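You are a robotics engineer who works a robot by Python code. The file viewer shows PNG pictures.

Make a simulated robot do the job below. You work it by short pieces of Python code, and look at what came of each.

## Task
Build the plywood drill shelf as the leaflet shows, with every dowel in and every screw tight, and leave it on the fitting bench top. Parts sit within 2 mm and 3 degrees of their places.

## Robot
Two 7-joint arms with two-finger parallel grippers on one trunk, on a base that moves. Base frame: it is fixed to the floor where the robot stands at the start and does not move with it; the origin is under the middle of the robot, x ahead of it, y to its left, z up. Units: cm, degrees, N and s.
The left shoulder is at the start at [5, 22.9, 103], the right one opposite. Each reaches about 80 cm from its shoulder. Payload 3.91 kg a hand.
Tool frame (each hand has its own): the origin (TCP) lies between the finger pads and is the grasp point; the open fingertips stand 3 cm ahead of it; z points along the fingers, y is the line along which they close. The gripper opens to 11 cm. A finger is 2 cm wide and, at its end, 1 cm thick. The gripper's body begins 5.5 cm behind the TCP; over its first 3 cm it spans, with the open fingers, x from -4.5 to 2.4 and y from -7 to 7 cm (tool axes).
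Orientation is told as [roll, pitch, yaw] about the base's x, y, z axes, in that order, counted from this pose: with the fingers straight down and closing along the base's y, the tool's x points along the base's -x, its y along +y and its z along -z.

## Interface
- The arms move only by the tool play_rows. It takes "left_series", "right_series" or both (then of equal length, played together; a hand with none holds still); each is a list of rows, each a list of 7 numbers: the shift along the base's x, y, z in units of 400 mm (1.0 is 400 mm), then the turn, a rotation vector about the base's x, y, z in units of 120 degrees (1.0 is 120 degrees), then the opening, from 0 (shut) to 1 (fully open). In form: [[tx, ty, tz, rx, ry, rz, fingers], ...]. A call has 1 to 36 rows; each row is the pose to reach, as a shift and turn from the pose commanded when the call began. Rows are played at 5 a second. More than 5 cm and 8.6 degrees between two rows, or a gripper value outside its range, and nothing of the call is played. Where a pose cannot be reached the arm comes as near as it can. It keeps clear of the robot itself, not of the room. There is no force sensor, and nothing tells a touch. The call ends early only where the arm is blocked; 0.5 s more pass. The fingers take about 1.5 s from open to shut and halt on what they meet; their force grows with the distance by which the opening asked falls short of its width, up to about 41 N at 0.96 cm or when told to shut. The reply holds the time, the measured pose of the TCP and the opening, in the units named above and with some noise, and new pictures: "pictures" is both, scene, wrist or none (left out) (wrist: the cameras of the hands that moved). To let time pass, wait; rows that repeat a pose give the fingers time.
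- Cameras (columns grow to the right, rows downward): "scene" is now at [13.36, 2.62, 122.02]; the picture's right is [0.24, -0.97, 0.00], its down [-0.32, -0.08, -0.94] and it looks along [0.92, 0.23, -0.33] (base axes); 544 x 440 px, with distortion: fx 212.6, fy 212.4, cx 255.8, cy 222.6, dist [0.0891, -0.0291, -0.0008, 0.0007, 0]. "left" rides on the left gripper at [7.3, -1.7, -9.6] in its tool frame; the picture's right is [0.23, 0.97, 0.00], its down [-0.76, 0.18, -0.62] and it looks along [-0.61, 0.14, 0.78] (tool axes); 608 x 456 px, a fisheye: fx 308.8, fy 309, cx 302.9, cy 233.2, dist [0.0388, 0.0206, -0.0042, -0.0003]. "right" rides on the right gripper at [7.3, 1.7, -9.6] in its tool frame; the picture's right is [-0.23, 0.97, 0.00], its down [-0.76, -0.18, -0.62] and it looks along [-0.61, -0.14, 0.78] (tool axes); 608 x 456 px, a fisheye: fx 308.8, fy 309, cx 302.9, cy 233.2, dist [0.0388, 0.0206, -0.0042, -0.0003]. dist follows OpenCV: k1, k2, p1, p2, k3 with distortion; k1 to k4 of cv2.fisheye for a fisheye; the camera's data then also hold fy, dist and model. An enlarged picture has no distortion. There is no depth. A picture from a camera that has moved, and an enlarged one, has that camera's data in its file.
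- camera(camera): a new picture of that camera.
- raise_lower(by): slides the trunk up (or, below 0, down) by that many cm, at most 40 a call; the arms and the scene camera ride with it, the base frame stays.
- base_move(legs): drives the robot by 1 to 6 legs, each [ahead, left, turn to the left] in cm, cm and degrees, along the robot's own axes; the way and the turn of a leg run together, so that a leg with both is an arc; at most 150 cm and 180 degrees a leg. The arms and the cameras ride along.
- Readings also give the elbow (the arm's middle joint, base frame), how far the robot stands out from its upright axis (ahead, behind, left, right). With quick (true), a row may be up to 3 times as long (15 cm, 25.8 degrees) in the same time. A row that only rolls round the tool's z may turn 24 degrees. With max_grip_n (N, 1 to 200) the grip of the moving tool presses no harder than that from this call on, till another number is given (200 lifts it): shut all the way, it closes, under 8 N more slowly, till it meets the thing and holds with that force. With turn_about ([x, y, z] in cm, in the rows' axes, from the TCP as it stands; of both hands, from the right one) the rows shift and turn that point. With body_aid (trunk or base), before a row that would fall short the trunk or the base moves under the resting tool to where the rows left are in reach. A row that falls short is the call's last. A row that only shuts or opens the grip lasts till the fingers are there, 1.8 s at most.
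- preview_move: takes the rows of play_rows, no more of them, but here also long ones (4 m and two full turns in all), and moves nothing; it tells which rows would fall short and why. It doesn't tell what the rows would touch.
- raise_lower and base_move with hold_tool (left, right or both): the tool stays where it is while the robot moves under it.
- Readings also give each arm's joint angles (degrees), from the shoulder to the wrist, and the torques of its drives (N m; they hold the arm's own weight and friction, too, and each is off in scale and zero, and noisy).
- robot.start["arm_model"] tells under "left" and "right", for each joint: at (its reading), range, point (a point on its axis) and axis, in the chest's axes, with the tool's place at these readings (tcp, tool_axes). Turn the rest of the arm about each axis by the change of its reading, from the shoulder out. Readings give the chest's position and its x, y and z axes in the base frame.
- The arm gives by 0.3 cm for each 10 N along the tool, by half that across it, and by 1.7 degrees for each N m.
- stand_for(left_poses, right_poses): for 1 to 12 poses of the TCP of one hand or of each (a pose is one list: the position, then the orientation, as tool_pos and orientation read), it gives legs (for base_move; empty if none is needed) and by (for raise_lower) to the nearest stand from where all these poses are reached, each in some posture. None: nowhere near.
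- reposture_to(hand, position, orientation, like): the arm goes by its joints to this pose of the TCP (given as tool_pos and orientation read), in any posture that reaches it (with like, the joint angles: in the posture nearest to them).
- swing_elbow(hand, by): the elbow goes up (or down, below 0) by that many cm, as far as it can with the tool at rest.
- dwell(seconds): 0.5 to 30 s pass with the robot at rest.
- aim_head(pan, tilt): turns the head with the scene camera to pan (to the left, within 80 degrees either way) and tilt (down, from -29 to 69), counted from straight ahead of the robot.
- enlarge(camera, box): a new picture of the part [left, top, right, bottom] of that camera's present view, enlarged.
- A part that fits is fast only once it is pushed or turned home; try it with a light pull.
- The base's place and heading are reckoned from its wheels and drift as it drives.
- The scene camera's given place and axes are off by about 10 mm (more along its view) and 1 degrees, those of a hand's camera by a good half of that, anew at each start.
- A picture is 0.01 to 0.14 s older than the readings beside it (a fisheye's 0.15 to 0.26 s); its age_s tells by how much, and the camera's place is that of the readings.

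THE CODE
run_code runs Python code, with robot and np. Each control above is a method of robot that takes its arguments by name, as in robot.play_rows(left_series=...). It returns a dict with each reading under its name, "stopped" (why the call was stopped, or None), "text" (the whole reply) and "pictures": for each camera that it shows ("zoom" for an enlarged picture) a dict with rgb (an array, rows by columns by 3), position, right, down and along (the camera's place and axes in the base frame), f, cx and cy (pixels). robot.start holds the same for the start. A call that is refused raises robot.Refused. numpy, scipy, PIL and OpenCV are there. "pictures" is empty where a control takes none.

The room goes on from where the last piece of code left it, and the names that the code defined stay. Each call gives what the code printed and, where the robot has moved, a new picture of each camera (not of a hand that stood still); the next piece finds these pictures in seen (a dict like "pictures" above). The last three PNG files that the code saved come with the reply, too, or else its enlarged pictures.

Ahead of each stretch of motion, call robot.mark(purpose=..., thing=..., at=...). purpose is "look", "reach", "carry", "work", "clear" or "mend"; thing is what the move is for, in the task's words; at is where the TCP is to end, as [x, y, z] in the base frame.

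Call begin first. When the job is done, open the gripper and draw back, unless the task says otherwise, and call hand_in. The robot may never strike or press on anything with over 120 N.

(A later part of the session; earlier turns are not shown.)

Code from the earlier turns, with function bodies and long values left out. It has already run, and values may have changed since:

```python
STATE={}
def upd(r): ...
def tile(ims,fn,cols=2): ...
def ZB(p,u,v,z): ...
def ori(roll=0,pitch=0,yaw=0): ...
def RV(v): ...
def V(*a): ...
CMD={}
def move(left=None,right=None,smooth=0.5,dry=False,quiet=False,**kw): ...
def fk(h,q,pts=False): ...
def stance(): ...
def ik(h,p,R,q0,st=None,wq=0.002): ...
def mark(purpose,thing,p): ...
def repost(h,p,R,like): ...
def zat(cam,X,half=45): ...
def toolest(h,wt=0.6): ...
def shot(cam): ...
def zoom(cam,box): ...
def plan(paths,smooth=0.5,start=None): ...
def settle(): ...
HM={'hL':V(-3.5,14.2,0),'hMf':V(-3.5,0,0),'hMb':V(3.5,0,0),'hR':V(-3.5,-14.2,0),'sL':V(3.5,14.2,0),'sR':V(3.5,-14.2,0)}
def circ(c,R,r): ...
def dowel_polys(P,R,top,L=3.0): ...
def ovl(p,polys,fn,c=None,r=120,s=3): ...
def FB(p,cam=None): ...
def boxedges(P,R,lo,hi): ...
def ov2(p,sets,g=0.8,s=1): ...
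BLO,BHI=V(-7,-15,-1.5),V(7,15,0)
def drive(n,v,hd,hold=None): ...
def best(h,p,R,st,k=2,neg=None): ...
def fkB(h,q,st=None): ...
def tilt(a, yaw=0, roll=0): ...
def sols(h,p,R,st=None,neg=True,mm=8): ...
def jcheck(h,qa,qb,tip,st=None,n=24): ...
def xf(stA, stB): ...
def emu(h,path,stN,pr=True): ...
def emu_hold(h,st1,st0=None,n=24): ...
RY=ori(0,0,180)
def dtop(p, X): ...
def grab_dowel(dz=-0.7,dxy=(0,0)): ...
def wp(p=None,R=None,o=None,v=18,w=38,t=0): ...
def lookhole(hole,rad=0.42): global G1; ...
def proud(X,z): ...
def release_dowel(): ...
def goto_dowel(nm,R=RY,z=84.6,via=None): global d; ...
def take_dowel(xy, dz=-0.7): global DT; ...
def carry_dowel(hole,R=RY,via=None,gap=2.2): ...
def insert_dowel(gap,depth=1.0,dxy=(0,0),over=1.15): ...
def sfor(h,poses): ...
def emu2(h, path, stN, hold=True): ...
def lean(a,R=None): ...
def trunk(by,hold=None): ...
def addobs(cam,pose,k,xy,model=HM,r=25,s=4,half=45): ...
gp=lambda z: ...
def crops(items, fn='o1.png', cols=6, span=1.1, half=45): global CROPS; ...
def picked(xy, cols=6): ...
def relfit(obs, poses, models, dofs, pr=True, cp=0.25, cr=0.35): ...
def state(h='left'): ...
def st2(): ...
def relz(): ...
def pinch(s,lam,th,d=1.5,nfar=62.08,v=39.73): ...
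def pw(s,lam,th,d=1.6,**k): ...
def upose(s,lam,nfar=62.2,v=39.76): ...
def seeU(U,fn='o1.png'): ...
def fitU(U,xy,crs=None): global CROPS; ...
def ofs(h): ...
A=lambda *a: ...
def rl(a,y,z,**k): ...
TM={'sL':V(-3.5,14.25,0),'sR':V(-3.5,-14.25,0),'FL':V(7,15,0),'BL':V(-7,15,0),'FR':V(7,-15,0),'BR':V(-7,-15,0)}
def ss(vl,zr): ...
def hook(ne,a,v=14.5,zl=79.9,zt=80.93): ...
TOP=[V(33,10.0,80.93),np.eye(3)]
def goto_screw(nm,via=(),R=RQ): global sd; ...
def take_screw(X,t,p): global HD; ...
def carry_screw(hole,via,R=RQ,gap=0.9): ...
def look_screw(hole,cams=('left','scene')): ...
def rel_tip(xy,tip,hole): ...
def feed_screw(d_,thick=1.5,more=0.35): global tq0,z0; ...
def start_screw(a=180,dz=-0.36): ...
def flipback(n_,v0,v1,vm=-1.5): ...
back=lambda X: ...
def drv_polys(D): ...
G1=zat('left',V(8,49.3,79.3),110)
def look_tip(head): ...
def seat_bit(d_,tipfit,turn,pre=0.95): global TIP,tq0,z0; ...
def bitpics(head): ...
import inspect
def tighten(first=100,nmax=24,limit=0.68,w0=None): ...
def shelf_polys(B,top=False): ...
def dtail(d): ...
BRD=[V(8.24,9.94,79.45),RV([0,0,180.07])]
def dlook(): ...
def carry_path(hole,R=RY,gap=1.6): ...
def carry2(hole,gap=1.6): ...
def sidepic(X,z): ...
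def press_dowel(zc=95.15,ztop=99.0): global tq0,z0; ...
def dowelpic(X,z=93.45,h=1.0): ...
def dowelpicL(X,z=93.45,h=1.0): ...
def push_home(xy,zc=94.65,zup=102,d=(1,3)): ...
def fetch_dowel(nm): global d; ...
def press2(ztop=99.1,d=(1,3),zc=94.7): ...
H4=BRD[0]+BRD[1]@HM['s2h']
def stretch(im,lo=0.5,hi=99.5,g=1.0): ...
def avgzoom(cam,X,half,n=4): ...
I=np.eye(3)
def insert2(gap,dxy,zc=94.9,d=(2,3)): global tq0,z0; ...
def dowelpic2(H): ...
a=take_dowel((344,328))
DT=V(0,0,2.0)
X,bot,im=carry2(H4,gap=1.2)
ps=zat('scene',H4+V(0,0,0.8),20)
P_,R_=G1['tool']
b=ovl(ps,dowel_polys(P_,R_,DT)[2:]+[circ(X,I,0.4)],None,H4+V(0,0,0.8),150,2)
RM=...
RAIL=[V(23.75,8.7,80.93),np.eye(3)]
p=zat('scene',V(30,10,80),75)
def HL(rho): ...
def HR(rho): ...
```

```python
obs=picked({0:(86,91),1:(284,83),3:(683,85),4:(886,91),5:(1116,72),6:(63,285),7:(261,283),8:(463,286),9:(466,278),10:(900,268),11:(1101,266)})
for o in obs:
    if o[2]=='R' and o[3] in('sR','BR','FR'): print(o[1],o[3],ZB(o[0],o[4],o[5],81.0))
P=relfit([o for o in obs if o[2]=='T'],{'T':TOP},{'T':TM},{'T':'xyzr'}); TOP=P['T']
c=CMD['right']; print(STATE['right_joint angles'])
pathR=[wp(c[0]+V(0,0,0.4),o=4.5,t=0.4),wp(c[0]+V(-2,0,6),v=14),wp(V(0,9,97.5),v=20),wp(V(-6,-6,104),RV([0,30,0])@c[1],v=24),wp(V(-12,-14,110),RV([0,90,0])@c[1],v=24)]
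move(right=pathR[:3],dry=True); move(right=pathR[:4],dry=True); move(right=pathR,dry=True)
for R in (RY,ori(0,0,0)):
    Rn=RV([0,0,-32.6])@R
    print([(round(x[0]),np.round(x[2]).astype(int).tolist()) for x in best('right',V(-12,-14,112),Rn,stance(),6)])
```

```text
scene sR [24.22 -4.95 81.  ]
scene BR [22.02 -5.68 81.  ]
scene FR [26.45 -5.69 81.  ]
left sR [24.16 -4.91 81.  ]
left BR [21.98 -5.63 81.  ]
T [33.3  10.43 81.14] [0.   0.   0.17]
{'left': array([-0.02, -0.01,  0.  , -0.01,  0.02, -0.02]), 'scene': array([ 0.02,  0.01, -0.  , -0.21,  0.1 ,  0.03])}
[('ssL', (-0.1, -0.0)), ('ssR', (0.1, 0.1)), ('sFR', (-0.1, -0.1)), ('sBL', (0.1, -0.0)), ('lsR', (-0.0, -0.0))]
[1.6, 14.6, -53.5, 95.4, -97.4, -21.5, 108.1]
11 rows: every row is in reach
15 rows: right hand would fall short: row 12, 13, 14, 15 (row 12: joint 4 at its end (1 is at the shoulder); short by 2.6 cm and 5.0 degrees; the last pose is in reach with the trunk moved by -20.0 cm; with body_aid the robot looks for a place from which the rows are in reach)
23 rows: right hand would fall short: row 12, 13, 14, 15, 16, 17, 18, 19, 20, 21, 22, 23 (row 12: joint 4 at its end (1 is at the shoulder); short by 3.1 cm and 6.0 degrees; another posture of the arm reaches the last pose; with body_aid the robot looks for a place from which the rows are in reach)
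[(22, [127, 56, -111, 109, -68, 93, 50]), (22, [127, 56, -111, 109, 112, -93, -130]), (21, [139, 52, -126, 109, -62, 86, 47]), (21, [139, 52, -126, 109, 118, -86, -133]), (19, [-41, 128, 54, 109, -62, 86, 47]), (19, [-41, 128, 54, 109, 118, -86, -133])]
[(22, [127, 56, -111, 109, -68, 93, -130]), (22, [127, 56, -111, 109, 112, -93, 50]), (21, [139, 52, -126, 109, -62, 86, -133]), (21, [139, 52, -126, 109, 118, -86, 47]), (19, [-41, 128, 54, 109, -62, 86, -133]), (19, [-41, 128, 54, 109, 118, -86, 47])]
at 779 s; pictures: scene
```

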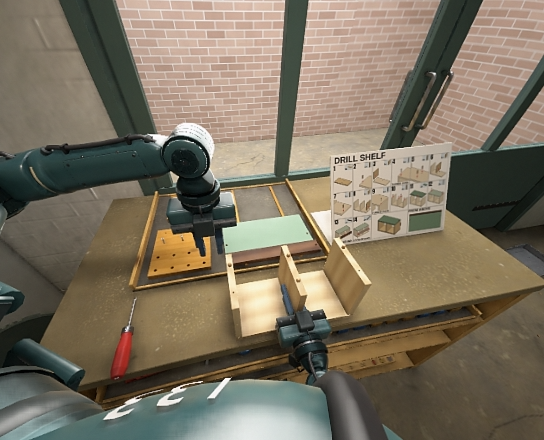

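```python
RAIL=[V(24.22,9.32,81.0),np.eye(3)]
c=CMD['right']
pathR=[wp(c[0]+V(0,0,0.4),o=4.5,t=0.4),wp(c[0]+V(-1,0,6),v=14),wp(V(3,9.6,98.5),v=20),wp(V(2,-4,103),RV([0,0,-15])@RV([0,10,0])@c[1],v=24),wp(V(-3,-18,105),RV([0,0,-30])@RV([0,20,0])@c[1],o=11,v=24)]
move(right=pathR,dry=True)
q=np.array(STATE['right_joint angles'])
for r_ in plan({'right':pathR})['right']: q,e,el=ik('right',r_[0],r_[1],q,wq=0.01)
print(q.round(),e,el)
Rn=RV([0,0,-32.6])@RY
for goal in (V(-8,-16,112),):
    b=best('right',goal,Rn,stance(),4,neg=False); print([(round(x[0]),np.round(x[2]).astype(int).tolist()) for x in b])
    q1=b[0][2]
    for s in np.linspace(0,1,9):
        X,R,E,W=fkB('right',q*(1-s)+q1*s); print(X.round(),R[:,2].round(1),E.round(),W.round())
```

```text
18 rows: every row is in reach
[ 22.  57. -32. 137.   6. -66.  59.] 0.001033009027351145 [-45.27 -19.84 102.85]
[(25, [131, 47, -122, 99, -63, 87, 43]), (21, [121, 50, -107, 99, -70, 94, 46]), (14, [-49, 133, 58, 99, -63, 87, 43]), (14, [109, 51, -92, 99, -76, 101, 49])]
[ -3. -18. 105.] [ 0.8 -0.5 -0.3] [-45. -20. 103.] [-19.  -9. 111.]
[  3. -14. 112.] [ 1.  -0.3 -0. ] [-42. -21. 104.] [-15.  -9. 112.]
[  6.  -8. 117.] [1.  0.  0.2] [-39. -23. 107.] [-13.  -9. 114.]
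[  7.  -2. 119.] [0.9 0.4 0.2] [-36. -24. 110.] [-10. -10. 115.]
[  6.   2. 118.] [0.7 0.7 0. ] [-34. -24. 114.] [ -8. -10. 117.]
[  5.   3. 115.] [ 0.6  0.8 -0.3] [-33. -25. 119.] [ -6. -11. 120.]
[  3.  -0. 111.] [ 0.4  0.7 -0.6] [-33. -24. 124.] [ -5. -13. 123.]
[ -1.  -8. 110.] [ 0.2  0.4 -0.9] [-34. -23. 128.] [ -5. -15. 127.]
[ -6. -18. 113.] [ 0.  0. -1.] [-35. -22. 133.] [ -6. -18. 132.]
at 779 s; pictures: scene
```

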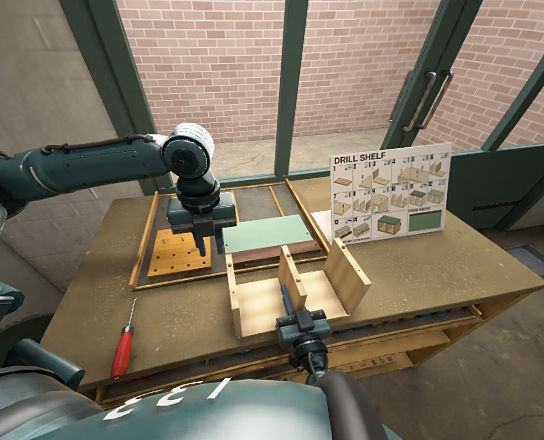

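```python
mark('clear','shelf',V(-3,-18,105))
move(right=pathR)
mark('reach','top',V(-12,-14,112))
repost('right',V(-12,-14,112),Rn,[127,56,-111,109,-68,93,50])
```

```text
right cmd [ -3. -18. 105.] [  0.5 -70.6 -30.5] | off [-0.07  0.06  0.16] [ 0.1  -0.07  0.18] [-0.04  0.27  0.01] [-0.07  0.24 -0.16] | w 10.98 
   q [19.8, 53.2, -27.2, 136.7, 7.5, -67.2, 54.2] tq [8.67, 6.48, 5.79, 3.65, -0.75, 0.6, 0.14] elbow [-45. -18. 101.]
right cmd [-12. -14. 112.] [  0.    0.  147.4] | off [-0.07  0.11 -0.  ] [-0.11 -0.12  0.03] [ 0.06 -0.21 -0.22] [-0.14 -0.03 -0.13] | w 10.98 
   q [124.4, 60.0, -106.5, 116.3, -69.1, 94.8, 54.9] tq [11.28, -1.0, 6.87, -1.03, 0.07, -0.03, 0.07] elbow [-40. -24. 128.]
at 788 s; pictures: scene, right
```

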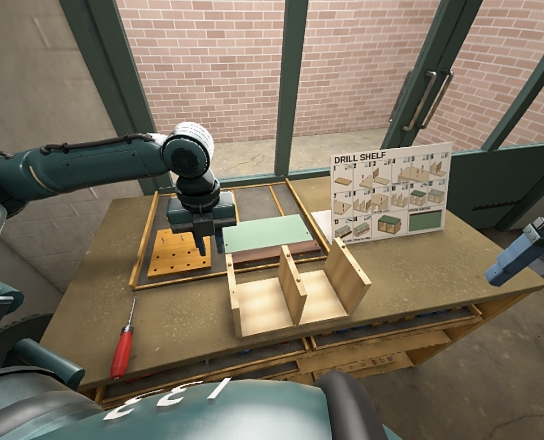

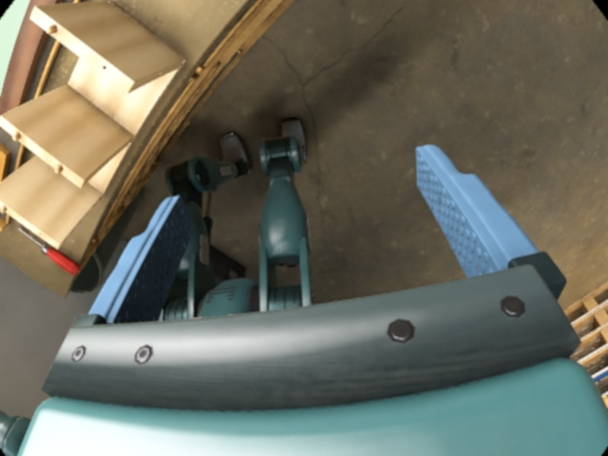

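```python
HM.update({'t1':V(-3.5,14.25,14.88),'t2':V(3.5,0,14.8),'t3':V(-3.5,0,14.85),'t4':V(-3.5,-14.25,14.8),'bB1':V(7,15,-1.5),'bF1':V(-7,15,-1.5),'tBd1':V(7,0.75,14),'tBd2':V(7,-0.75,14),'tFd1':V(-7,0.75,14),'tFd2':V(-7,-0.75,14),'tB1i':V(7,13.5,14),'tB2i':V(7,-13.5,14),'tF1i':V(-7,13.5,14),'tF2i':V(-7,-13.5,14)})
crops([('scene','B',BRD,HM,k) for k in ('s1p','s2p','rp1','rp2','tB1','tF2','tF1','bB2')]+[('left','B',BRD,HM,k) for k in ('tF2','tFd2','tF1','s1p')],span=1.2)
```

```text
at 788 s; pictures: o1.png
```

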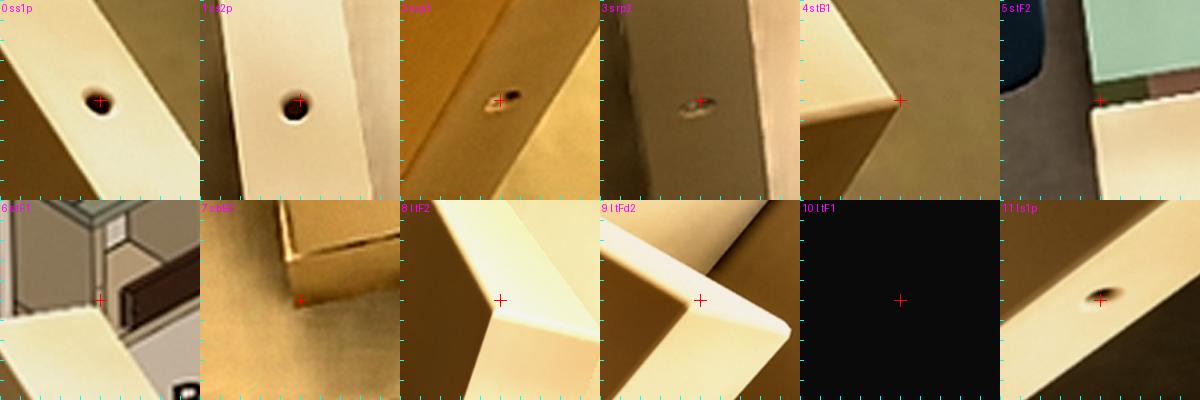

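```python
obs=picked({0:(99,102),1:(296,106),2:(502,101),3:(698,106),4:(899,102),5:(1092,109),6:(97,305),7:(298,308),8:(494,309),9:(691,303),11:(1103,298)})
BRD=relfit(obs,{'B':BRD},{'B':HM},{'B':'xyzr'})['B']
stN=stance().copy(); print(stN)
mark('reach','top',V(33.3,20.5,83))
drive(-30.2,10.6,0)
trunk(-9)
r=upd(robot.aim_head(pan=0,tilt=45))
```

```text
B [ 8.21 10.05 79.42] [   0.      0.   -179.79]
{'left': array([-0.06, -0.07, -0.06, -0.09,  0.07,  0.16]), 'scene': array([ 0.06,  0.07,  0.06, -0.1 ,  0.09, -0.08])}
[('ss1p', (-0.1, -0.0)), ('ss2p', (-0.0, 0.1)), ('srp1', (-0.2, 0.2)), ('srp2', (-0.1, 0.2)), ('stB1', (0.0, -0.0)), ('stF2', (0.4, -0.2)), ('stF1', (-0.0, -0.4)), ('sbB2', (0.1, 0.1)), ('ltF2', (-0.0, 0.0)), ('ltFd2', (0.1, -0.1)), ('ls1p', (-0.1, 0.0))]
[-30.6   28.06 118.71 -32.59]
stopped: None t 789.9 [-30.08  11.06 118.62  -0.29]
left cmd [  5.78  32.95 102.31] [   0.1   -0.1 -147.6] | off [ 0.03  0.02 -0.05] [-0.03 -0.02  0.05] [0. 0. 0.] [ 0.1  -0.02  0.03] | w 2.43 
   q [81.4, 59.6, -74.5, 126.9, 91.4, -99.1, -80.5] tq [10.46, 0.03, 4.41, 0.44, -0.05, 0.02, 0.02] elbow [ -7.  60. 116.]
right cmd [  8.11 -14.7  112.01] [ -0.    0.1 179.7] | off [-0.01  0.04 -0.05] [ 0.01 -0.04  0.05] [0. 0. 0.] [ 0.07 -0.03 -0.02] | w 10.98 
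   q [124.2, 60.0, -106.5, 116.3, -69.2, 94.7, 54.8] tq [11.35, -0.83, 6.65, -1.41, 0.06, -0.03, 0.09] elbow [-11. -38. 128.]
stopped: None [-30.17  10.95 109.45  -0.28]
left cmd [ 5.78 32.95 93.31] [   0.1   -0.1 -147.6] | off [-0.05  0.12 -0.08] [-0.09  0.11 -0.  ] [ 0.12 -0.05  0.06] [0.04 0.07 0.03] | w 2.43 
   q [81.7, 59.6, -74.7, 126.9, 91.6, -99.1, -80.4] tq [10.25, 0.3, 4.57, 0.4, -0.03, 0.01, 0.08] elbow [ -8.  59. 108.]
right cmd [  8.11 -14.7  103.01] [ -0.    0.1 179.7] | off [-0.1   0.06 -0.06] [ 0.   -0.12 -0.03] [ 0.1  -0.05 -0.03] [ 0.07 -0.03 -0.02] | w 10.98 
   q [124.5, 60.0, -106.7, 116.3, -69.0, 94.6, 54.8] tq [10.83, -0.83, 6.64, -1.26, 0.06, -0.05, 0.1] elbow [-11. -38. 119.]
at 794 s; pictures: scene, right, left
```

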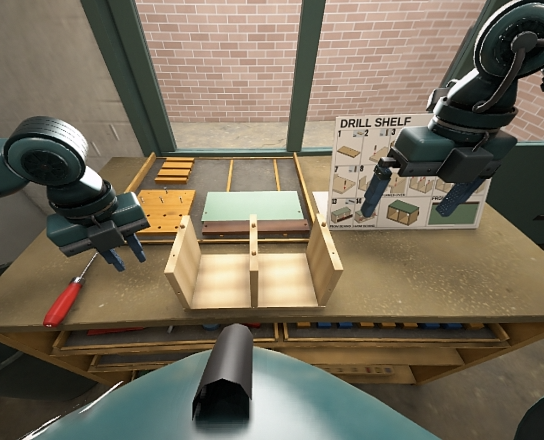

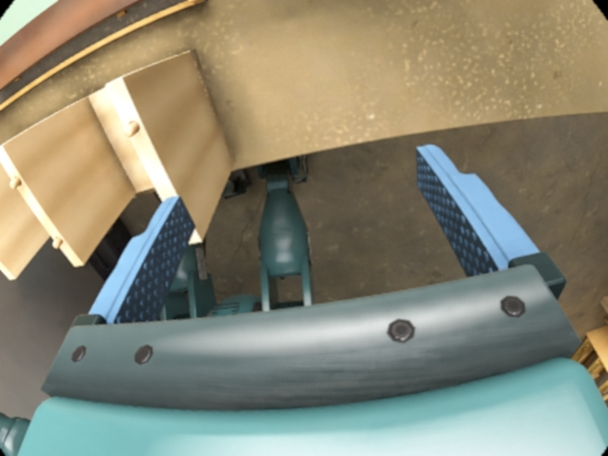

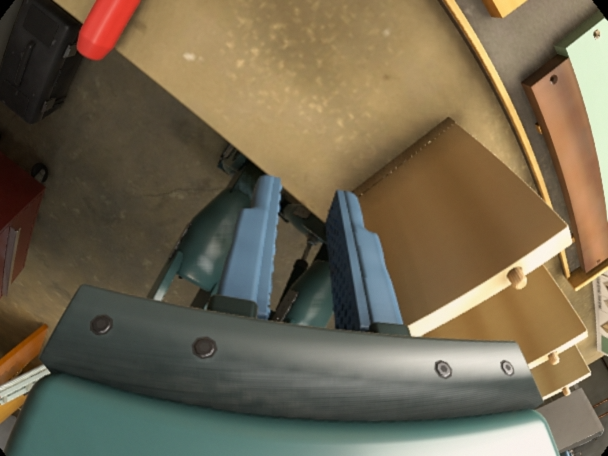

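```python
crops([('scene','B',BRD,HM,k) for k in ('s1p','s2p','rp1','rp2','tB1','tB2','bB1','bB2')]+[('scene','T',TOP,TM,k) for k in ('sL','sR','FL','FR')]+[('left','B',BRD,HM,k) for k in ('tF2','bF2','tB2')]+[('right','B',BRD,HM,k) for k in ('tF1','bF1','s1p')],span=1.8)
```

```text
at 794 s; pictures: o1.png
```

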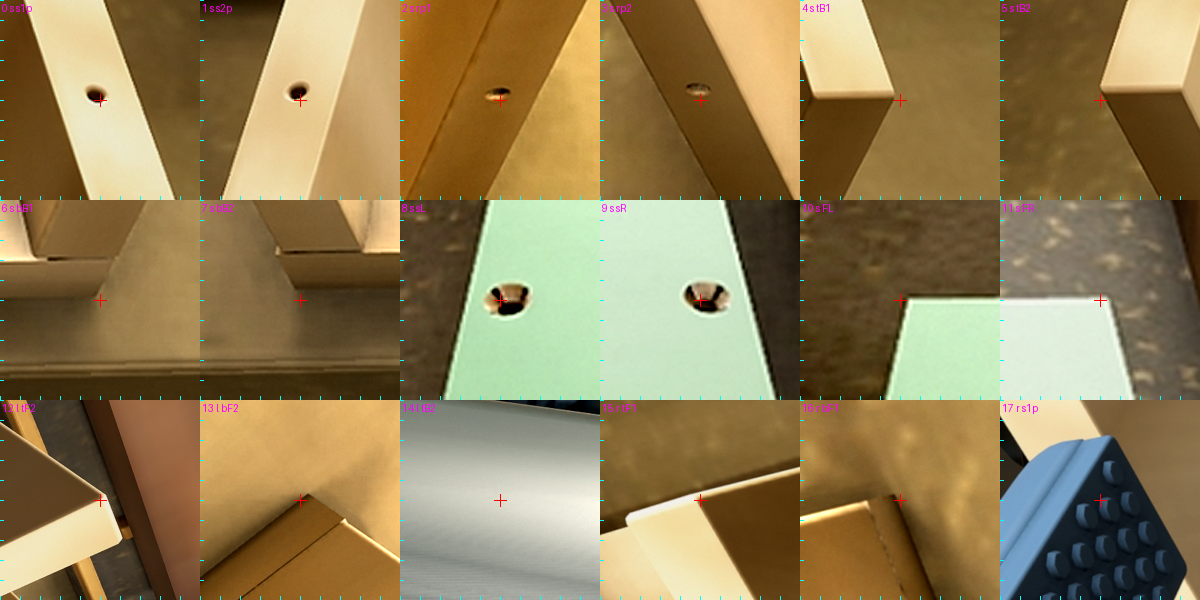

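```python
obs=picked({0:(96,94),1:(298,91),2:(499,94),3:(698,90),4:(895,94),5:(1100,89),6:(95,297),7:(297,289),8:(508,299),9:(707,298),10:(908,298),11:(1109,297),12:(107,496),13:(308,493),15:(698,498),16:(894,494)})
P=relfit(obs,{'B':BRD,'T':TOP},{'B':HM,'T':TM},{'B':'xyzr','T':'xyzr'}); BRD=P['B']; TOP=P['T']
RHO=12
def endpose(T,side,out=0.0,depth=0.4,rho=RHO,dn=0.0):
    # side +1: left end; the pad meets the board's lower end edge 'depth' from the fingertip; out: stand-off along v
    R=T[1]@RV([-side*rho,0,0])@RY; e=T[1]@V(0,side*np.cos(np.radians(rho)),-np.sin(np.radians(rho)))
    C=T[0]+T[1]@V(dn,side*(15+out),-1.5)
    return C-5.5*e-(3-depth)*R[:,2],R
T0=[V(TOP[0][0],TOP[0][1],80.98),TOP[1]]
pL,RL=endpose(T0,1,0.9); pRr,RR=endpose(T0,-1,0.55); print(pL,pRr)
hovL=pL+V(0,0,3.2); hovR=pRr+V(0,0,3.2)
pathL=[wp(V(9,32,100),RV([0,0,20])@RY,o=5,v=20),wp(V(22,26,100),RL,o=11,v=24),wp(hovL+V(-1,0,5),v=20),wp(hovL,v=10)]
pathR=[wp(V(11,-9,103),o=11,v=20),wp(V(22,-2,101),RR,v=24),wp(hovR+V(-1,0,5),v=20),wp(hovR,v=10)]
T1=[V(BRD[0][0],BRD[0][1],97),np.eye(3)]
eL=[wp(pL),wp(pL+V(-3,-1,16)),wp(endpose(T1,1)[0])]; eR=[wp(pRr),wp(pRr+V(-3,1,16)),wp(endpose(T1,-1)[0])]
move(left=pathL+eL,right=pathR+eR,dry=True)
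for h,pa in (('left',pathL),('right',pathR)):
    q=np.array(STATE[h+'_joint angles'])
    for r_ in plan({'left':pathL,'right':pathR})[h][::3]:
        q,e,el=ik(h,r_[0],r_[1],q,wq=0.01); X,R,E,W=fkB(h,q); print(h,X.round(),E.round(),W.round(),q.round())
```

```text
B [ 8.29 10.08 79.41] [  0.     0.   179.98]
T [33.27 10.28 81.15] [0.   0.   0.15]
{'left': array([-0.04, -0.02, -0.02,  0.03, -0.14, -0.02]), 'right': array([-0.05,  0.01, -0.07,  0.11, -0.23,  0.02]), 'scene': array([ 0.09,  0.01,  0.08, -0.02,  0.06,  0.02])}
[('ss1p', (0.1, 0.1)), ('ss2p', (0.1, -0.1)), ('srp1', (-0.5, 0.1)), ('srp2', (-0.0, -0.1)), ('stB1', (0.2, 0.1)), ('stB2', (-0.3, 0.1)), ('sbB1', (0.3, -0.3)), ('sbB2', (0.2, 0.1)), ('ssL', (-0.0, -0.2)), ('ssR', (0.2, -0.1)), ('sFL', (-0.0, 0.1)), ('sFR', (-0.2, 0.2)), ('ltF2', (0.0, -0.0)), ('lbF2', (-0.0, 0.0)), ('rtF1', (-0.1, -0.0)), ('rbF1', (0.0, 0.0))]
[33.24 21.34 83.17] [33.3  -0.43 83.17]
27 rows: every row is in reach
left [ 6. 33. 94.] [ -7.  59. 108.] [  6.  33. 113.] [  83.   59.  -74.  126.   93. -100.  -82.]
left [ 12.  31. 100.] [ -3.  56. 110.] [ 11.  32. 119.] [  89.   50.  -71.  111.   97. -105. -101.]
left [ 20.  27. 100.] [  1.  51. 109.] [ 20.  30. 118.] [  88.   37.  -71.   89.   94. -100. -125.]
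left [29. 23. 94.] [  4.  43. 108.] [ 29.  27. 113.] [  86.   22.  -75.   61.   89.  -92. -141.]
left [33. 21. 88.] [  6.  38. 106.] [ 33.  25. 107.] [  83.   11.  -77.   40.   87.  -86. -152.]
right [  8. -14. 103.] [-10. -37. 119.] [  8. -14. 122.] [ 124.   58. -107.  115.  -69.   94.   55.]
right [ 13.  -8. 103.] [ -5. -33. 120.] [ 13.  -9. 122.] [ 119.   45. -105.  105.  -67.   89.   57.]
right [ 21.  -3. 101.] [ -0. -28. 119.] [ 21.  -6. 120.] [ 111.   34. -103.   86.  -66.   83.   49.]
right [29. -1. 94.] [  4. -21. 114.] [ 29.  -5. 113.] [ 100.   21. -104.   60.  -67.   79.   36.]
right [33. -0. 88.] [  5. -16. 110.] [ 33.  -4. 107.] [  92.   11. -104.   39.  -67.   77.   25.]
at 794 s; pictures: scene
```

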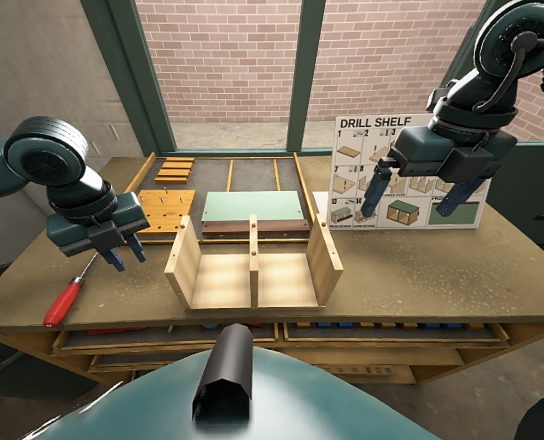

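```python
ps=shot('scene'); q=FB(ps)
z1=zoom('scene',[305,100,365,150]); z2=zoom('scene',[300,200,360,250]); z3=zoom('scene',[384,0,544,130])
X,R,Pj=fk('right',STATE['right_joint angles'],True); st=stance(); Pj=[RV([0,0,st[3]])@a+st[:3] for a in Pj]; print(np.round(Pj,1))
W=Pj[5]; ax=np.cross(Pj[5]-Pj[4],Pj[6]-Pj[5]); ax/=np.linalg.norm(ax); print(ax)
def frame_of(ax):
    a=np.cross(ax,V(0,0,1)); a/=np.linalg.norm(a); return np.array([a,np.cross(ax,a),ax]).T
Fw=frame_of(ax)
im3=ov2(z3,[([circ(W+ax*5,Fw,4.5),circ(W-ax*5,Fw,4.5)],'red')],s=1)
tile([z1,z2],'o1.png'); im3.resize((1088,884)).save('o2.png')
```

```text
[[-25.2  -5.5 109.4]
 [-25.3 -12.  109.4]
 [-21.5 -20.  112.1]
 [-10.9 -37.9 118.7]
 [ -3.9 -31.3 120.2]
 [  7.9 -14.8 121.9]
 [  8.  -14.7 116.4]]
[-0.81  0.58 -0.  ]
at 794 s; pictures: o1.png, o2.png
```

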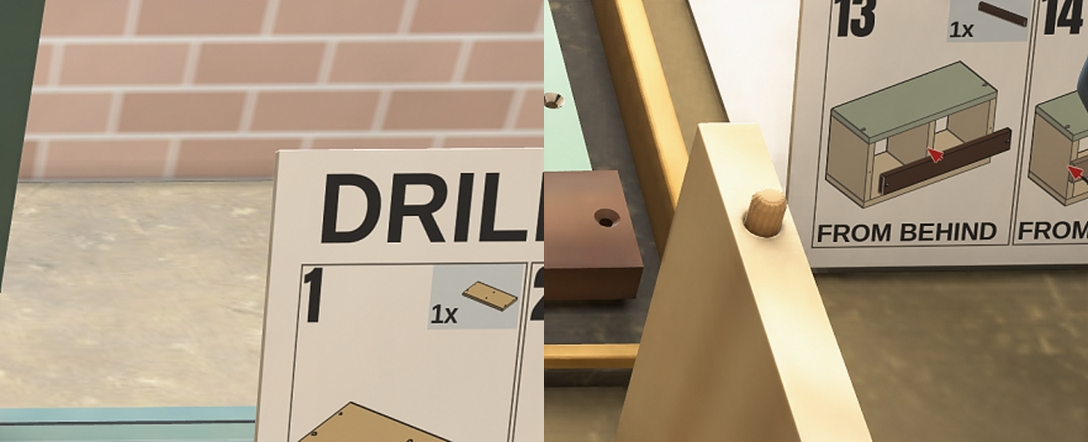

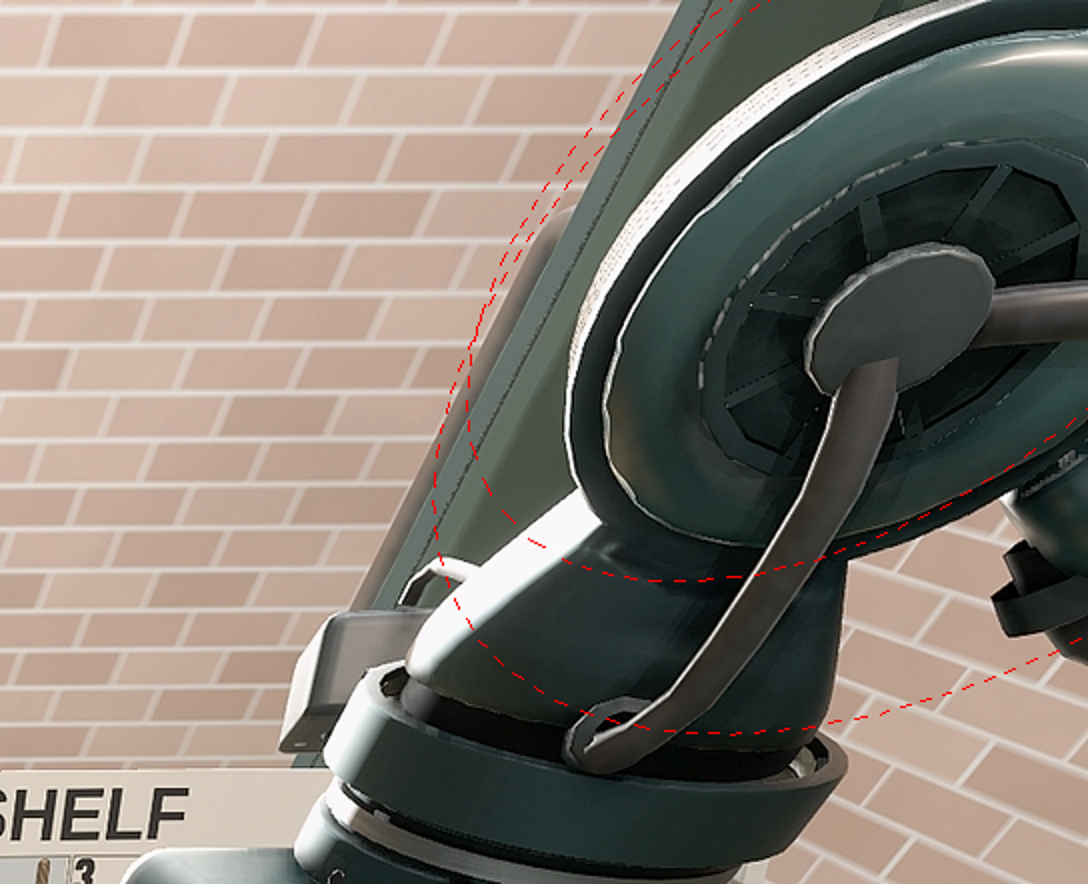

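```python
b0=ZB(z2,271,268,77.95); b1=ZB(z2,543,262,77.95); print(b0,b1)
C=FB(z1)['position']; ray=ZB(z1,277,150,100.)-C
for v_ in (-10.5,-11,-11.6,-12.2): print(C+ray*(v_-C[1])/ray[1])
ray=ZB(z2,244,200,80.)-C
for v_ in (-10.5,-11,-11.6,-12.2): print(C+ray*(v_-C[1])/ray[1])
```

```text
[ 24.81 -12.56  77.95] [ 24.92 -21.88  77.95]
[ 37.75 -10.5  105.11]
[ 39.11 -11.   104.64]
[ 40.74 -11.6  104.07]
[ 42.38 -12.2  103.5 ]
Traceback (most recent call last):
  File "code268", line 4, in <module>
    ray=ZB(z2,244,200,80.)-C
        ~~^^^^^^^^^^^^^^^^
  File "code21", line 4, in ZB
    def ZB(p,u,v,z): return onz(FB(p),u,v,z)
                            ~~~^^^^^^^^^^^^^
  File "code2", line 30, in onz
    o,d=ray(p,u,v); return o+d*(z-o[2])/d[2]
        ~~~^^^^^^^
TypeError: 'numpy.ndarray' object is not callable
at 794 s; pictures: none, as the robot has not moved
```

```python
import linecache, ast, builtins, dis
src=''.join(linecache.getlines('code2')); t=ast.parse(src)
for n_ in t.body:
    if isinstance(n_,ast.FunctionDef) and n_.name=='ray': print(ast.get_source_segment(src,n_)); exec(ast.get_source_segment(src,n_),globals())
def gl(code):
    s={i.argval for i in dis.get_instructions(code) if i.opname=='LOAD_GLOBAL'}
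    for c_ in code.co_consts:
        if inspect.iscode(c_): s|=gl(c_)
    return s
used={}
for nm,f in list(globals().items()):
    if inspect.isfunction(f) and f.__globals__ is globals():
        for g in gl(f.__code__):
            if not hasattr(builtins,g) and not inspect.isfunction(globals().get(g)) and not inspect.ismodule(globals().get(g)): used.setdefault(g,[]).append(nm)
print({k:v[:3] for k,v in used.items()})
Cc=FB(z2)['position']; rr=ZB(z2,244,200,80.)-Cc
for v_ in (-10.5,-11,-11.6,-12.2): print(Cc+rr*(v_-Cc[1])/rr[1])
```

```text
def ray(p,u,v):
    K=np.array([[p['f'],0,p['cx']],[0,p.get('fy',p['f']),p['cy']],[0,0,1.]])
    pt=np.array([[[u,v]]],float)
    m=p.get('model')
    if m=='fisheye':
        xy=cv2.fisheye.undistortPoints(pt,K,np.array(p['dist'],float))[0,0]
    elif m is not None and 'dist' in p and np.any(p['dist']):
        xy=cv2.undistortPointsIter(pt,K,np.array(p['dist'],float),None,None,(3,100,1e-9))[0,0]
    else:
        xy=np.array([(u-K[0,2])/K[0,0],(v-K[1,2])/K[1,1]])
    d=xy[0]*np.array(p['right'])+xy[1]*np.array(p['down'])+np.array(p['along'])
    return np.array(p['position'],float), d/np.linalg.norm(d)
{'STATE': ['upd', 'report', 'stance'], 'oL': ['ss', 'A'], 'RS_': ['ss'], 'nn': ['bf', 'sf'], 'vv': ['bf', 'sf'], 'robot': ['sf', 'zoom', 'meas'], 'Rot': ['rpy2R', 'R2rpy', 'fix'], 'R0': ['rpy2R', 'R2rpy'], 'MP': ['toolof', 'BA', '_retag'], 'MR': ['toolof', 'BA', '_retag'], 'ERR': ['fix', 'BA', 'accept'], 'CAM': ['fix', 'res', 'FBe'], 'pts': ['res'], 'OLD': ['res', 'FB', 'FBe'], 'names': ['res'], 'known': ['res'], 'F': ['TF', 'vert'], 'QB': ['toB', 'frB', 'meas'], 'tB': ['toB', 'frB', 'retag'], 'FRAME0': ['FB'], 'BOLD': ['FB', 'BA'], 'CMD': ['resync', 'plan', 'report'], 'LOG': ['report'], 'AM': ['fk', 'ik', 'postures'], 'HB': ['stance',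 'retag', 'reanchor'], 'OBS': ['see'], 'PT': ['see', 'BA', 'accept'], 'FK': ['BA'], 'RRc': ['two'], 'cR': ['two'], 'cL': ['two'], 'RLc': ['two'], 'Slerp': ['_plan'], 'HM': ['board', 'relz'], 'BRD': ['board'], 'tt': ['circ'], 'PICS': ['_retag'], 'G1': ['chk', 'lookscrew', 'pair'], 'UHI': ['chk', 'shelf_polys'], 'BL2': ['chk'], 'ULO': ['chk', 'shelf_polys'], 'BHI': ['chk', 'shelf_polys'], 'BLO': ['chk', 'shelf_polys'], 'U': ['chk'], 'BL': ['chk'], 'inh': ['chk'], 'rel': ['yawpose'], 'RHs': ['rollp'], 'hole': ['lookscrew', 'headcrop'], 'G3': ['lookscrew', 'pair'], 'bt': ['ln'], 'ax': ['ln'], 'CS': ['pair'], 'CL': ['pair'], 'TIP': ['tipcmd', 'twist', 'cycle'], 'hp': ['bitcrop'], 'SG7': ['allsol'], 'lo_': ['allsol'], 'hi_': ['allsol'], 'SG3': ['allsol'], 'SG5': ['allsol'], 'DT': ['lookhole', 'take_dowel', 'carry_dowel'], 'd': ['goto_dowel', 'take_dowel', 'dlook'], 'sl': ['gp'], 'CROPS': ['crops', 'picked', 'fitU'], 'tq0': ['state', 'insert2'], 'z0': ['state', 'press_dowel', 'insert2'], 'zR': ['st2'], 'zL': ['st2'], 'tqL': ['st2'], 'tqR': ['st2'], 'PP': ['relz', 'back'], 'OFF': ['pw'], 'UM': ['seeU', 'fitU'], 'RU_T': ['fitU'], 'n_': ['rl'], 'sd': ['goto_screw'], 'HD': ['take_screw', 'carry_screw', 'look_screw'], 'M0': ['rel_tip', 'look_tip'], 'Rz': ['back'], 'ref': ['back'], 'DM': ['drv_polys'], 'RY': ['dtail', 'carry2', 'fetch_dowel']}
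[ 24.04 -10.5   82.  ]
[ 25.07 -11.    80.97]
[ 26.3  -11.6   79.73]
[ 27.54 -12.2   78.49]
at 794 s; pictures: none, as the robot has not moved
```

```python
mark('reach','top',pL)
move(left=pathL,right=pathR); settle()
def finger_polys(p,o=11):
    P_,R_=p['tool']; out=[]
    for s in (1,-1): out+=boxedges(P_,R_,V(-1,min(s*o/2,s*(o/2+1)),0.8),V(1,max(s*o/2,s*(o/2+1)),3))
    return out
pl=shot('left'); pr=shot('right')
wall=[np.linspace(V(20,-6.9,81.6),V(45,-6.9,81.6),20),np.linspace(V(20,-6.9,78.6),V(45,-6.9,78.6),20)]
a=zat('right',V(33.3,-5,81),90); b=zat('left',V(33.3,25.3,81),90)
tile([ov2(b,[(boxedges(*T0,BLO,BHI),'red'),(finger_polys(b),'yellow')]),ov2(a,[(boxedges(*T0,BLO,BHI),'red'),(wall,'cyan'),(finger_polys(a),'yellow')])],'o1.png')
```

```text
left cmd [33.24 21.34 86.37] [  12.     0.  -179.8] | off [-0.03  0.08  0.07] [0.   0.06 0.  ] [-0.1   0.03  0.08] [-0.1   0.1   0.02] | w 11.0 
   q [80.8, 10.0, -75.5, 37.7, 85.1, -85.1, -153.5] tq [19.79, -0.32, 3.21, 1.59, 0.11, 0.22, 0.12] elbow [  6.  37. 105.]
right cmd [33.3  -0.43 86.37] [ -12.     0.  -179.8] | off [-0.13  0.08 -0.18] [ 0.05  0.09 -0.18] [-0.21 -0.01 -0.01] [-0.2  -0.    0.12] | w 10.98 
   q [89.4, 9.7, -103.5, 36.6, -68.4, 76.5, 23.7] tq [20.4, 2.21, 4.93, -0.11, 0.22, -0.22, 0.14] elbow [  6. -15. 109.]
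at 798 s; pictures: scene, right, left, o1.png
```

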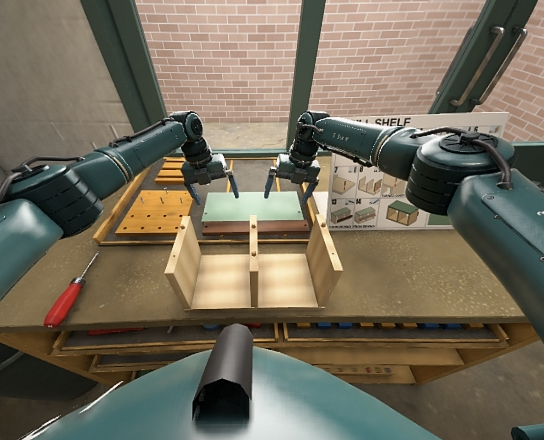

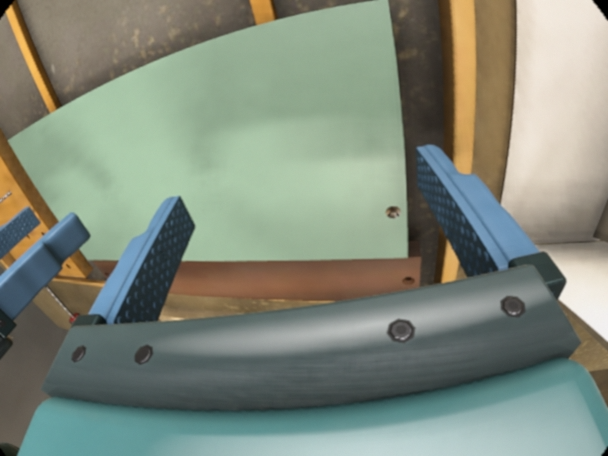

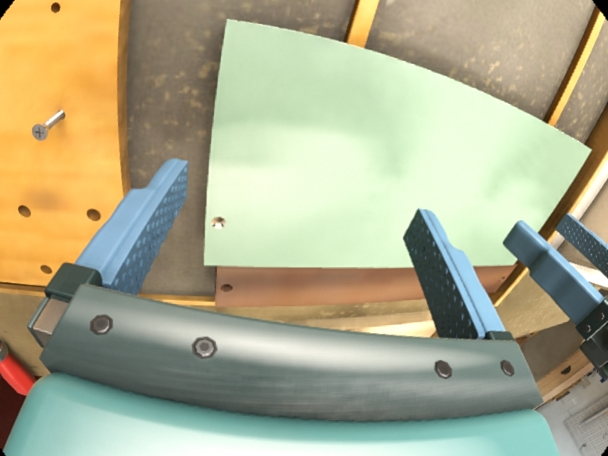

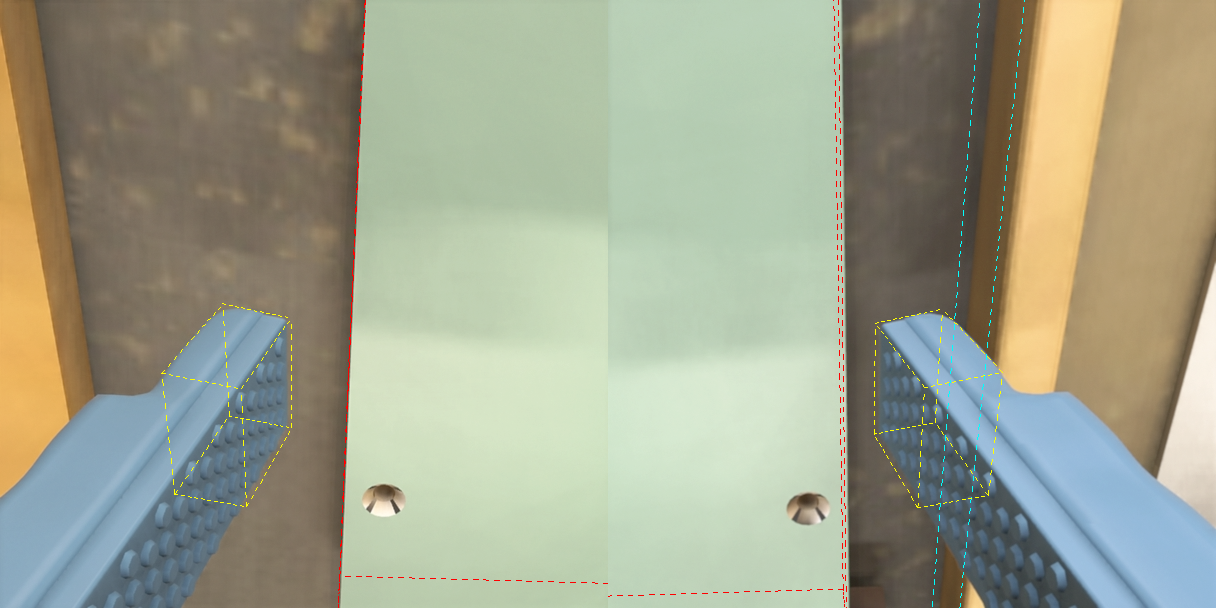

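```python
crops([('left','T',T0,TM,k) for k in ('sL','FL','BL','FR')]+[('right','T',T0,TM,k) for k in ('sR','FR','BR','FL')],span=1.0,cols=4)
```

```text
at 798 s; pictures: o1.png
```

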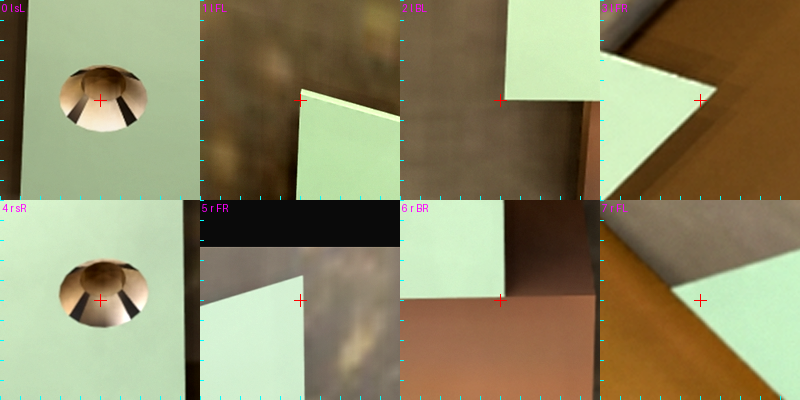

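```python
obs=picked({0:(103,98),1:(302,89),2:(504,99),3:(717,88),4:(103,293),5:(303,275),6:(505,296),7:(670,289)},cols=4)
TLf=relfit([o for o in obs if o[1]=='left'],{'T':T0},{'T':TM},{'T':'xyzr'},cp=0.02,cr=0.15)['T']
TRf=relfit([o for o in obs if o[1]=='right'],{'T':T0},{'T':TM},{'T':'xyzr'},cp=0.02,cr=0.15)['T']
print('left end',TLf[0]+TLf[1]@V(0,15,0),'right end',TRf[0]+TRf[1]@V(0,-15,0))
print(toolest('left')[0],toolest('right')[0])
```

```text
T [33.39 10.24 81.04] [0.   0.   0.24]
{'left': array([ 0.  , -0.  ,  0.  ,  0.06,  0.02,  0.  ])}
[('lsL', (0.0, -0.1)), ('lFL', (-0.0, 0.1)), ('lBL', (-0.1, -0.0)), ('lFR', (0.0, 0.0))]
T [33.44 10.24 81.11] [0.   0.   0.21]
{'right': array([-0.  , -0.  , -0.  ,  0.01, -0.  , -0.  ])}
[('rsR', (0.0, 0.0)), ('rFR', (-0.0, -0.0)), ('rBR', (-0.0, 0.0)), ('rFL', (0.0, -0.0))]
left end [33.33 25.24 81.04] right end [33.49 -4.76 81.11]
[33.24 21.38 86.39] [33.28 -0.38 86.28]
at 798 s; pictures: none, as the robot has not moved
```

```python
Ta=[V(33.37,10.24,81.0),RV([0,0,0.2])]; Tb=[Ta[0]+V(0,1.1,0),Ta[1]]
up=V(0,0,1.15)
r1,RR=endpose(Ta,-1,0.45); r2=endpose(Tb,-1,0.05)[0]; r3=endpose(Tb,-1,0.2)[0]
l3,RL=endpose(Tb,1,0.7)
tqL=np.array(STATE['left_joint torques']); tqR=np.array(STATE['right_joint torques']); zL=toolest('left')[0][2]; zR=toolest('right')[0][2]
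mark('reach','top',l3)
move(left=[wp(l3+V(0,0.2,2),RL,v=4),wp(l3+V(0,0.2,1),v=2.5),wp(l3,v=2.5)],right=[wp(r1+up,RR,v=4),wp(r2+up,v=2.5),wp(r3,v=2.5)],smooth=0.2); settle()
st2()
def endpics(T):
    a=zat('right',T[0]+T[1]@V(0,-15,-0.7),70); b=zat('left',T[0]+T[1]@V(0,15,-0.7),70)
    tile([ov2(b,[(boxedges(*T,BLO,BHI),'red')]),ov2(a,[(boxedges(*T,BLO,BHI),'red')])],'o1.png')
    c_=zat('scene',T[0]+T[1]@V(0,13,0),22); d_=zat('scene',T[0]+T[1]@V(0,-13,0),22)
    tile([ov2(c_,[(boxedges(*T,BLO,BHI),'red')]),ov2(d_,[(boxedges(*T,BLO,BHI),'red')])],'o2.png')
endpics(Tb)
```

```text
left cmd [33.33 22.2  83.19] [  12.     0.  -179.8] | off [-0.13  0.01 -0.12] [0.   0.11 0.04] [-0.05 -0.05  0.01] [-0.1  -0.    0.07] | w 11.0 
   q [77.9, 9.9, -75.4, 35.7, 84.0, -82.4, -155.8] tq [19.6, -1.19, 2.88, 1.44, 0.09, 0.18, 0.08] elbow [  5.  38. 103.]
right cmd [33.41  0.98 83.19] [ -12.     0.  -179.8] | off [-0.07  0.18  0.07] [-0.04  0.11 -0.05] [-0.2   0.02 -0.08] [-0.2  -0.    0.07] | w 10.98 
   q [86.0, 6.1, -103.6, 31.7, -68.9, 74.6, 22.2] tq [19.9, 2.32, 4.49, -0.08, 0.23, -0.23, 0.06] elbow [  6. -14. 107.]
left F [ 0.6 -0.7 -1.8] M [ 0.13  0.06 -0.03] down 3.25 off [-0.07  0.06 -0.04] [ 0. -0.  0.] w 11.0
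right F [ 0.1 -0.1 -0.4] M [-0.01  0.04  0.02] down 3.08 off [-0.05  0.13  0.02] [-0.2 -0.  -0.1] w 10.98
at 800 s; pictures: scene, right, left, o1.png, o2.png
```

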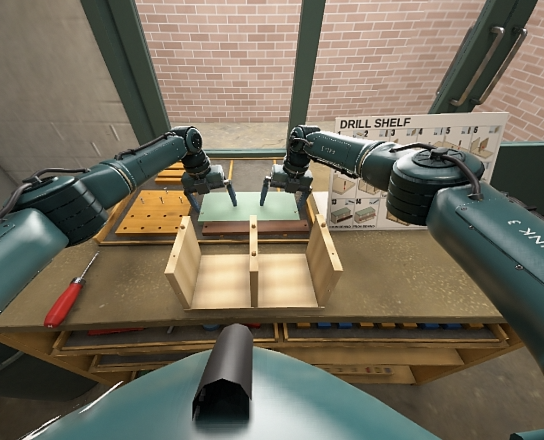

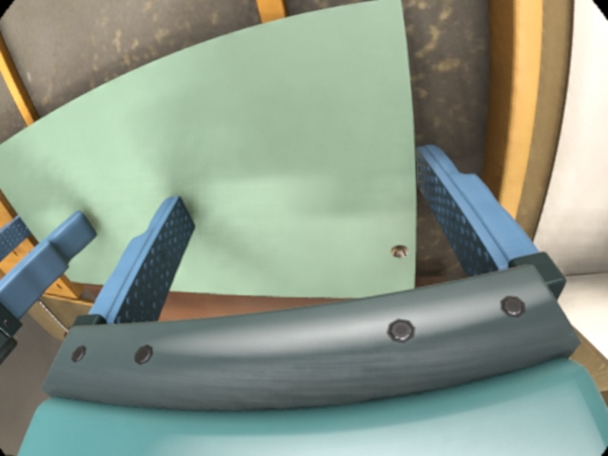

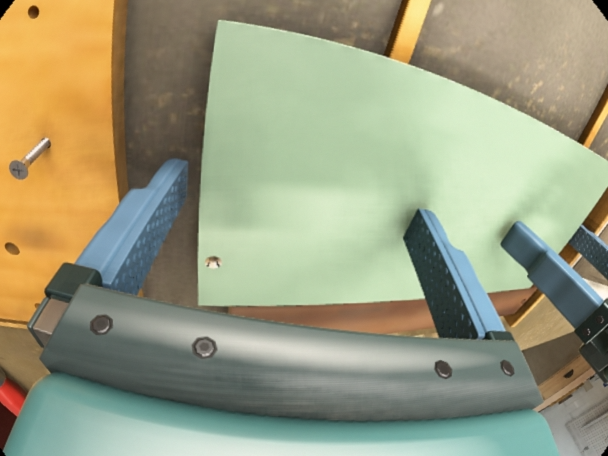

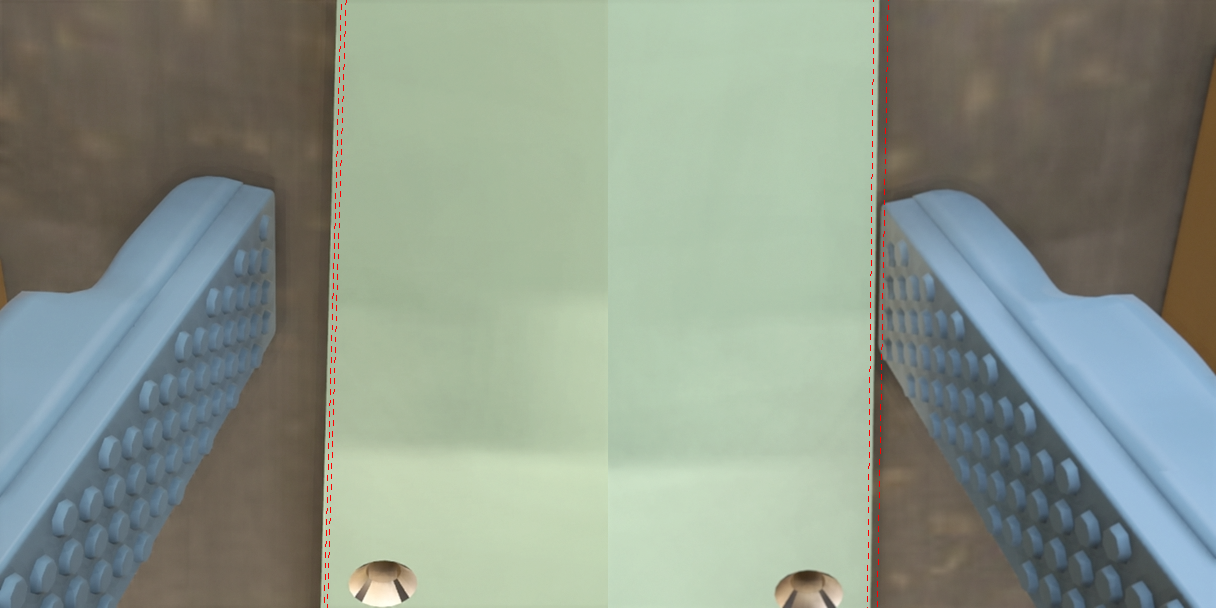

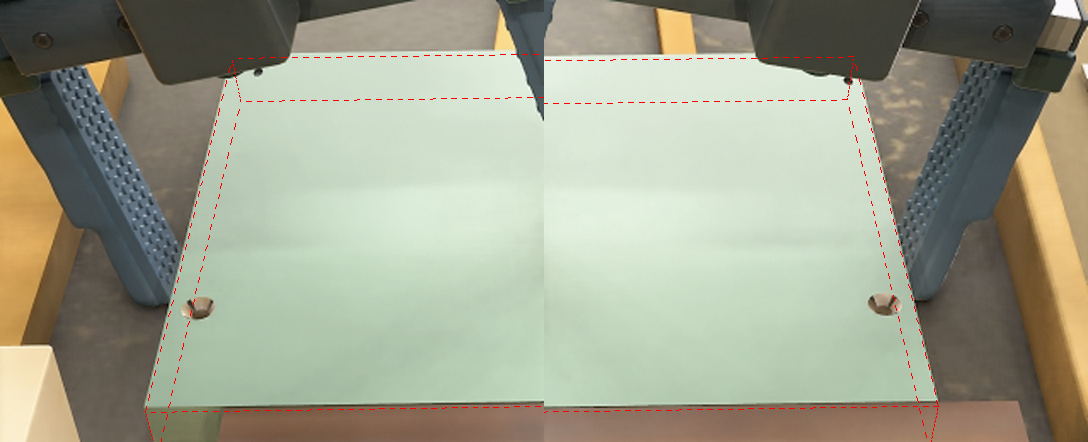

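```python
tqL=np.array(STATE['left_joint torques']); tqR=np.array(STATE['right_joint torques']); zL=toolest('left')[0][2]; zR=toolest('right')[0][2]
cl=CMD['left'][0].copy(); cr=CMD['right'][0].copy()
move(left=[wp(cl+V(0,-0.6,0),v=2),wp(cl+V(0,-1.35,0),v=1.5)],right=[wp(cr+V(0,0.1,0),v=2),wp(cr+V(0,0.85,0),v=1.5)],smooth=0.2); settle()
st2(); endpics(Tb)
```

```text
left cmd [33.33 20.85 83.19] [  12.     0.  -179.8] | off [-0.01  0.47 -0.1 ] [-0.06  0.55 -0.09] [0.88 0.03 0.2 ] [ 0.8  -0.1   0.27] | w 11.0 
   q [78.0, 8.4, -75.6, 34.7, 83.1, -82.5, -155.0] tq [18.68, -5.07, 3.7, 3.44, 1.59, 0.91, 0.17] elbow [  5.  37. 104.]
right cmd [33.41  1.83 83.19] [ -12.     0.  -179.8] | off [-0.02 -0.54 -0.05] [-0.   -0.56  0.1 ] [-0.87 -0.01 -0.2 ] [-0.9  -0.   -0.13] | w 10.99 
   q [85.9, 4.9, -103.8, 30.3, -69.3, 74.9, 22.3] tq [20.49, -2.84, 6.12, 2.2, 1.75, -0.89, 0.16] elbow [  6. -13. 107.]
left F [ 1.9 -8.2 -1.4] M [-0.2   0.29  0.08] down 0.07 off [-0.05  0.5  -0.09] [0.9 0.  0.2] w 11.0
right F [ 0.9  8.2 -0.4] M [0.3  0.17 0.01] down -0.00 off [-0.02 -0.55  0.01] [-0.9 -0.  -0.2] w 10.99
at 802 s; pictures: scene, right, left, o1.png, o2.png
```

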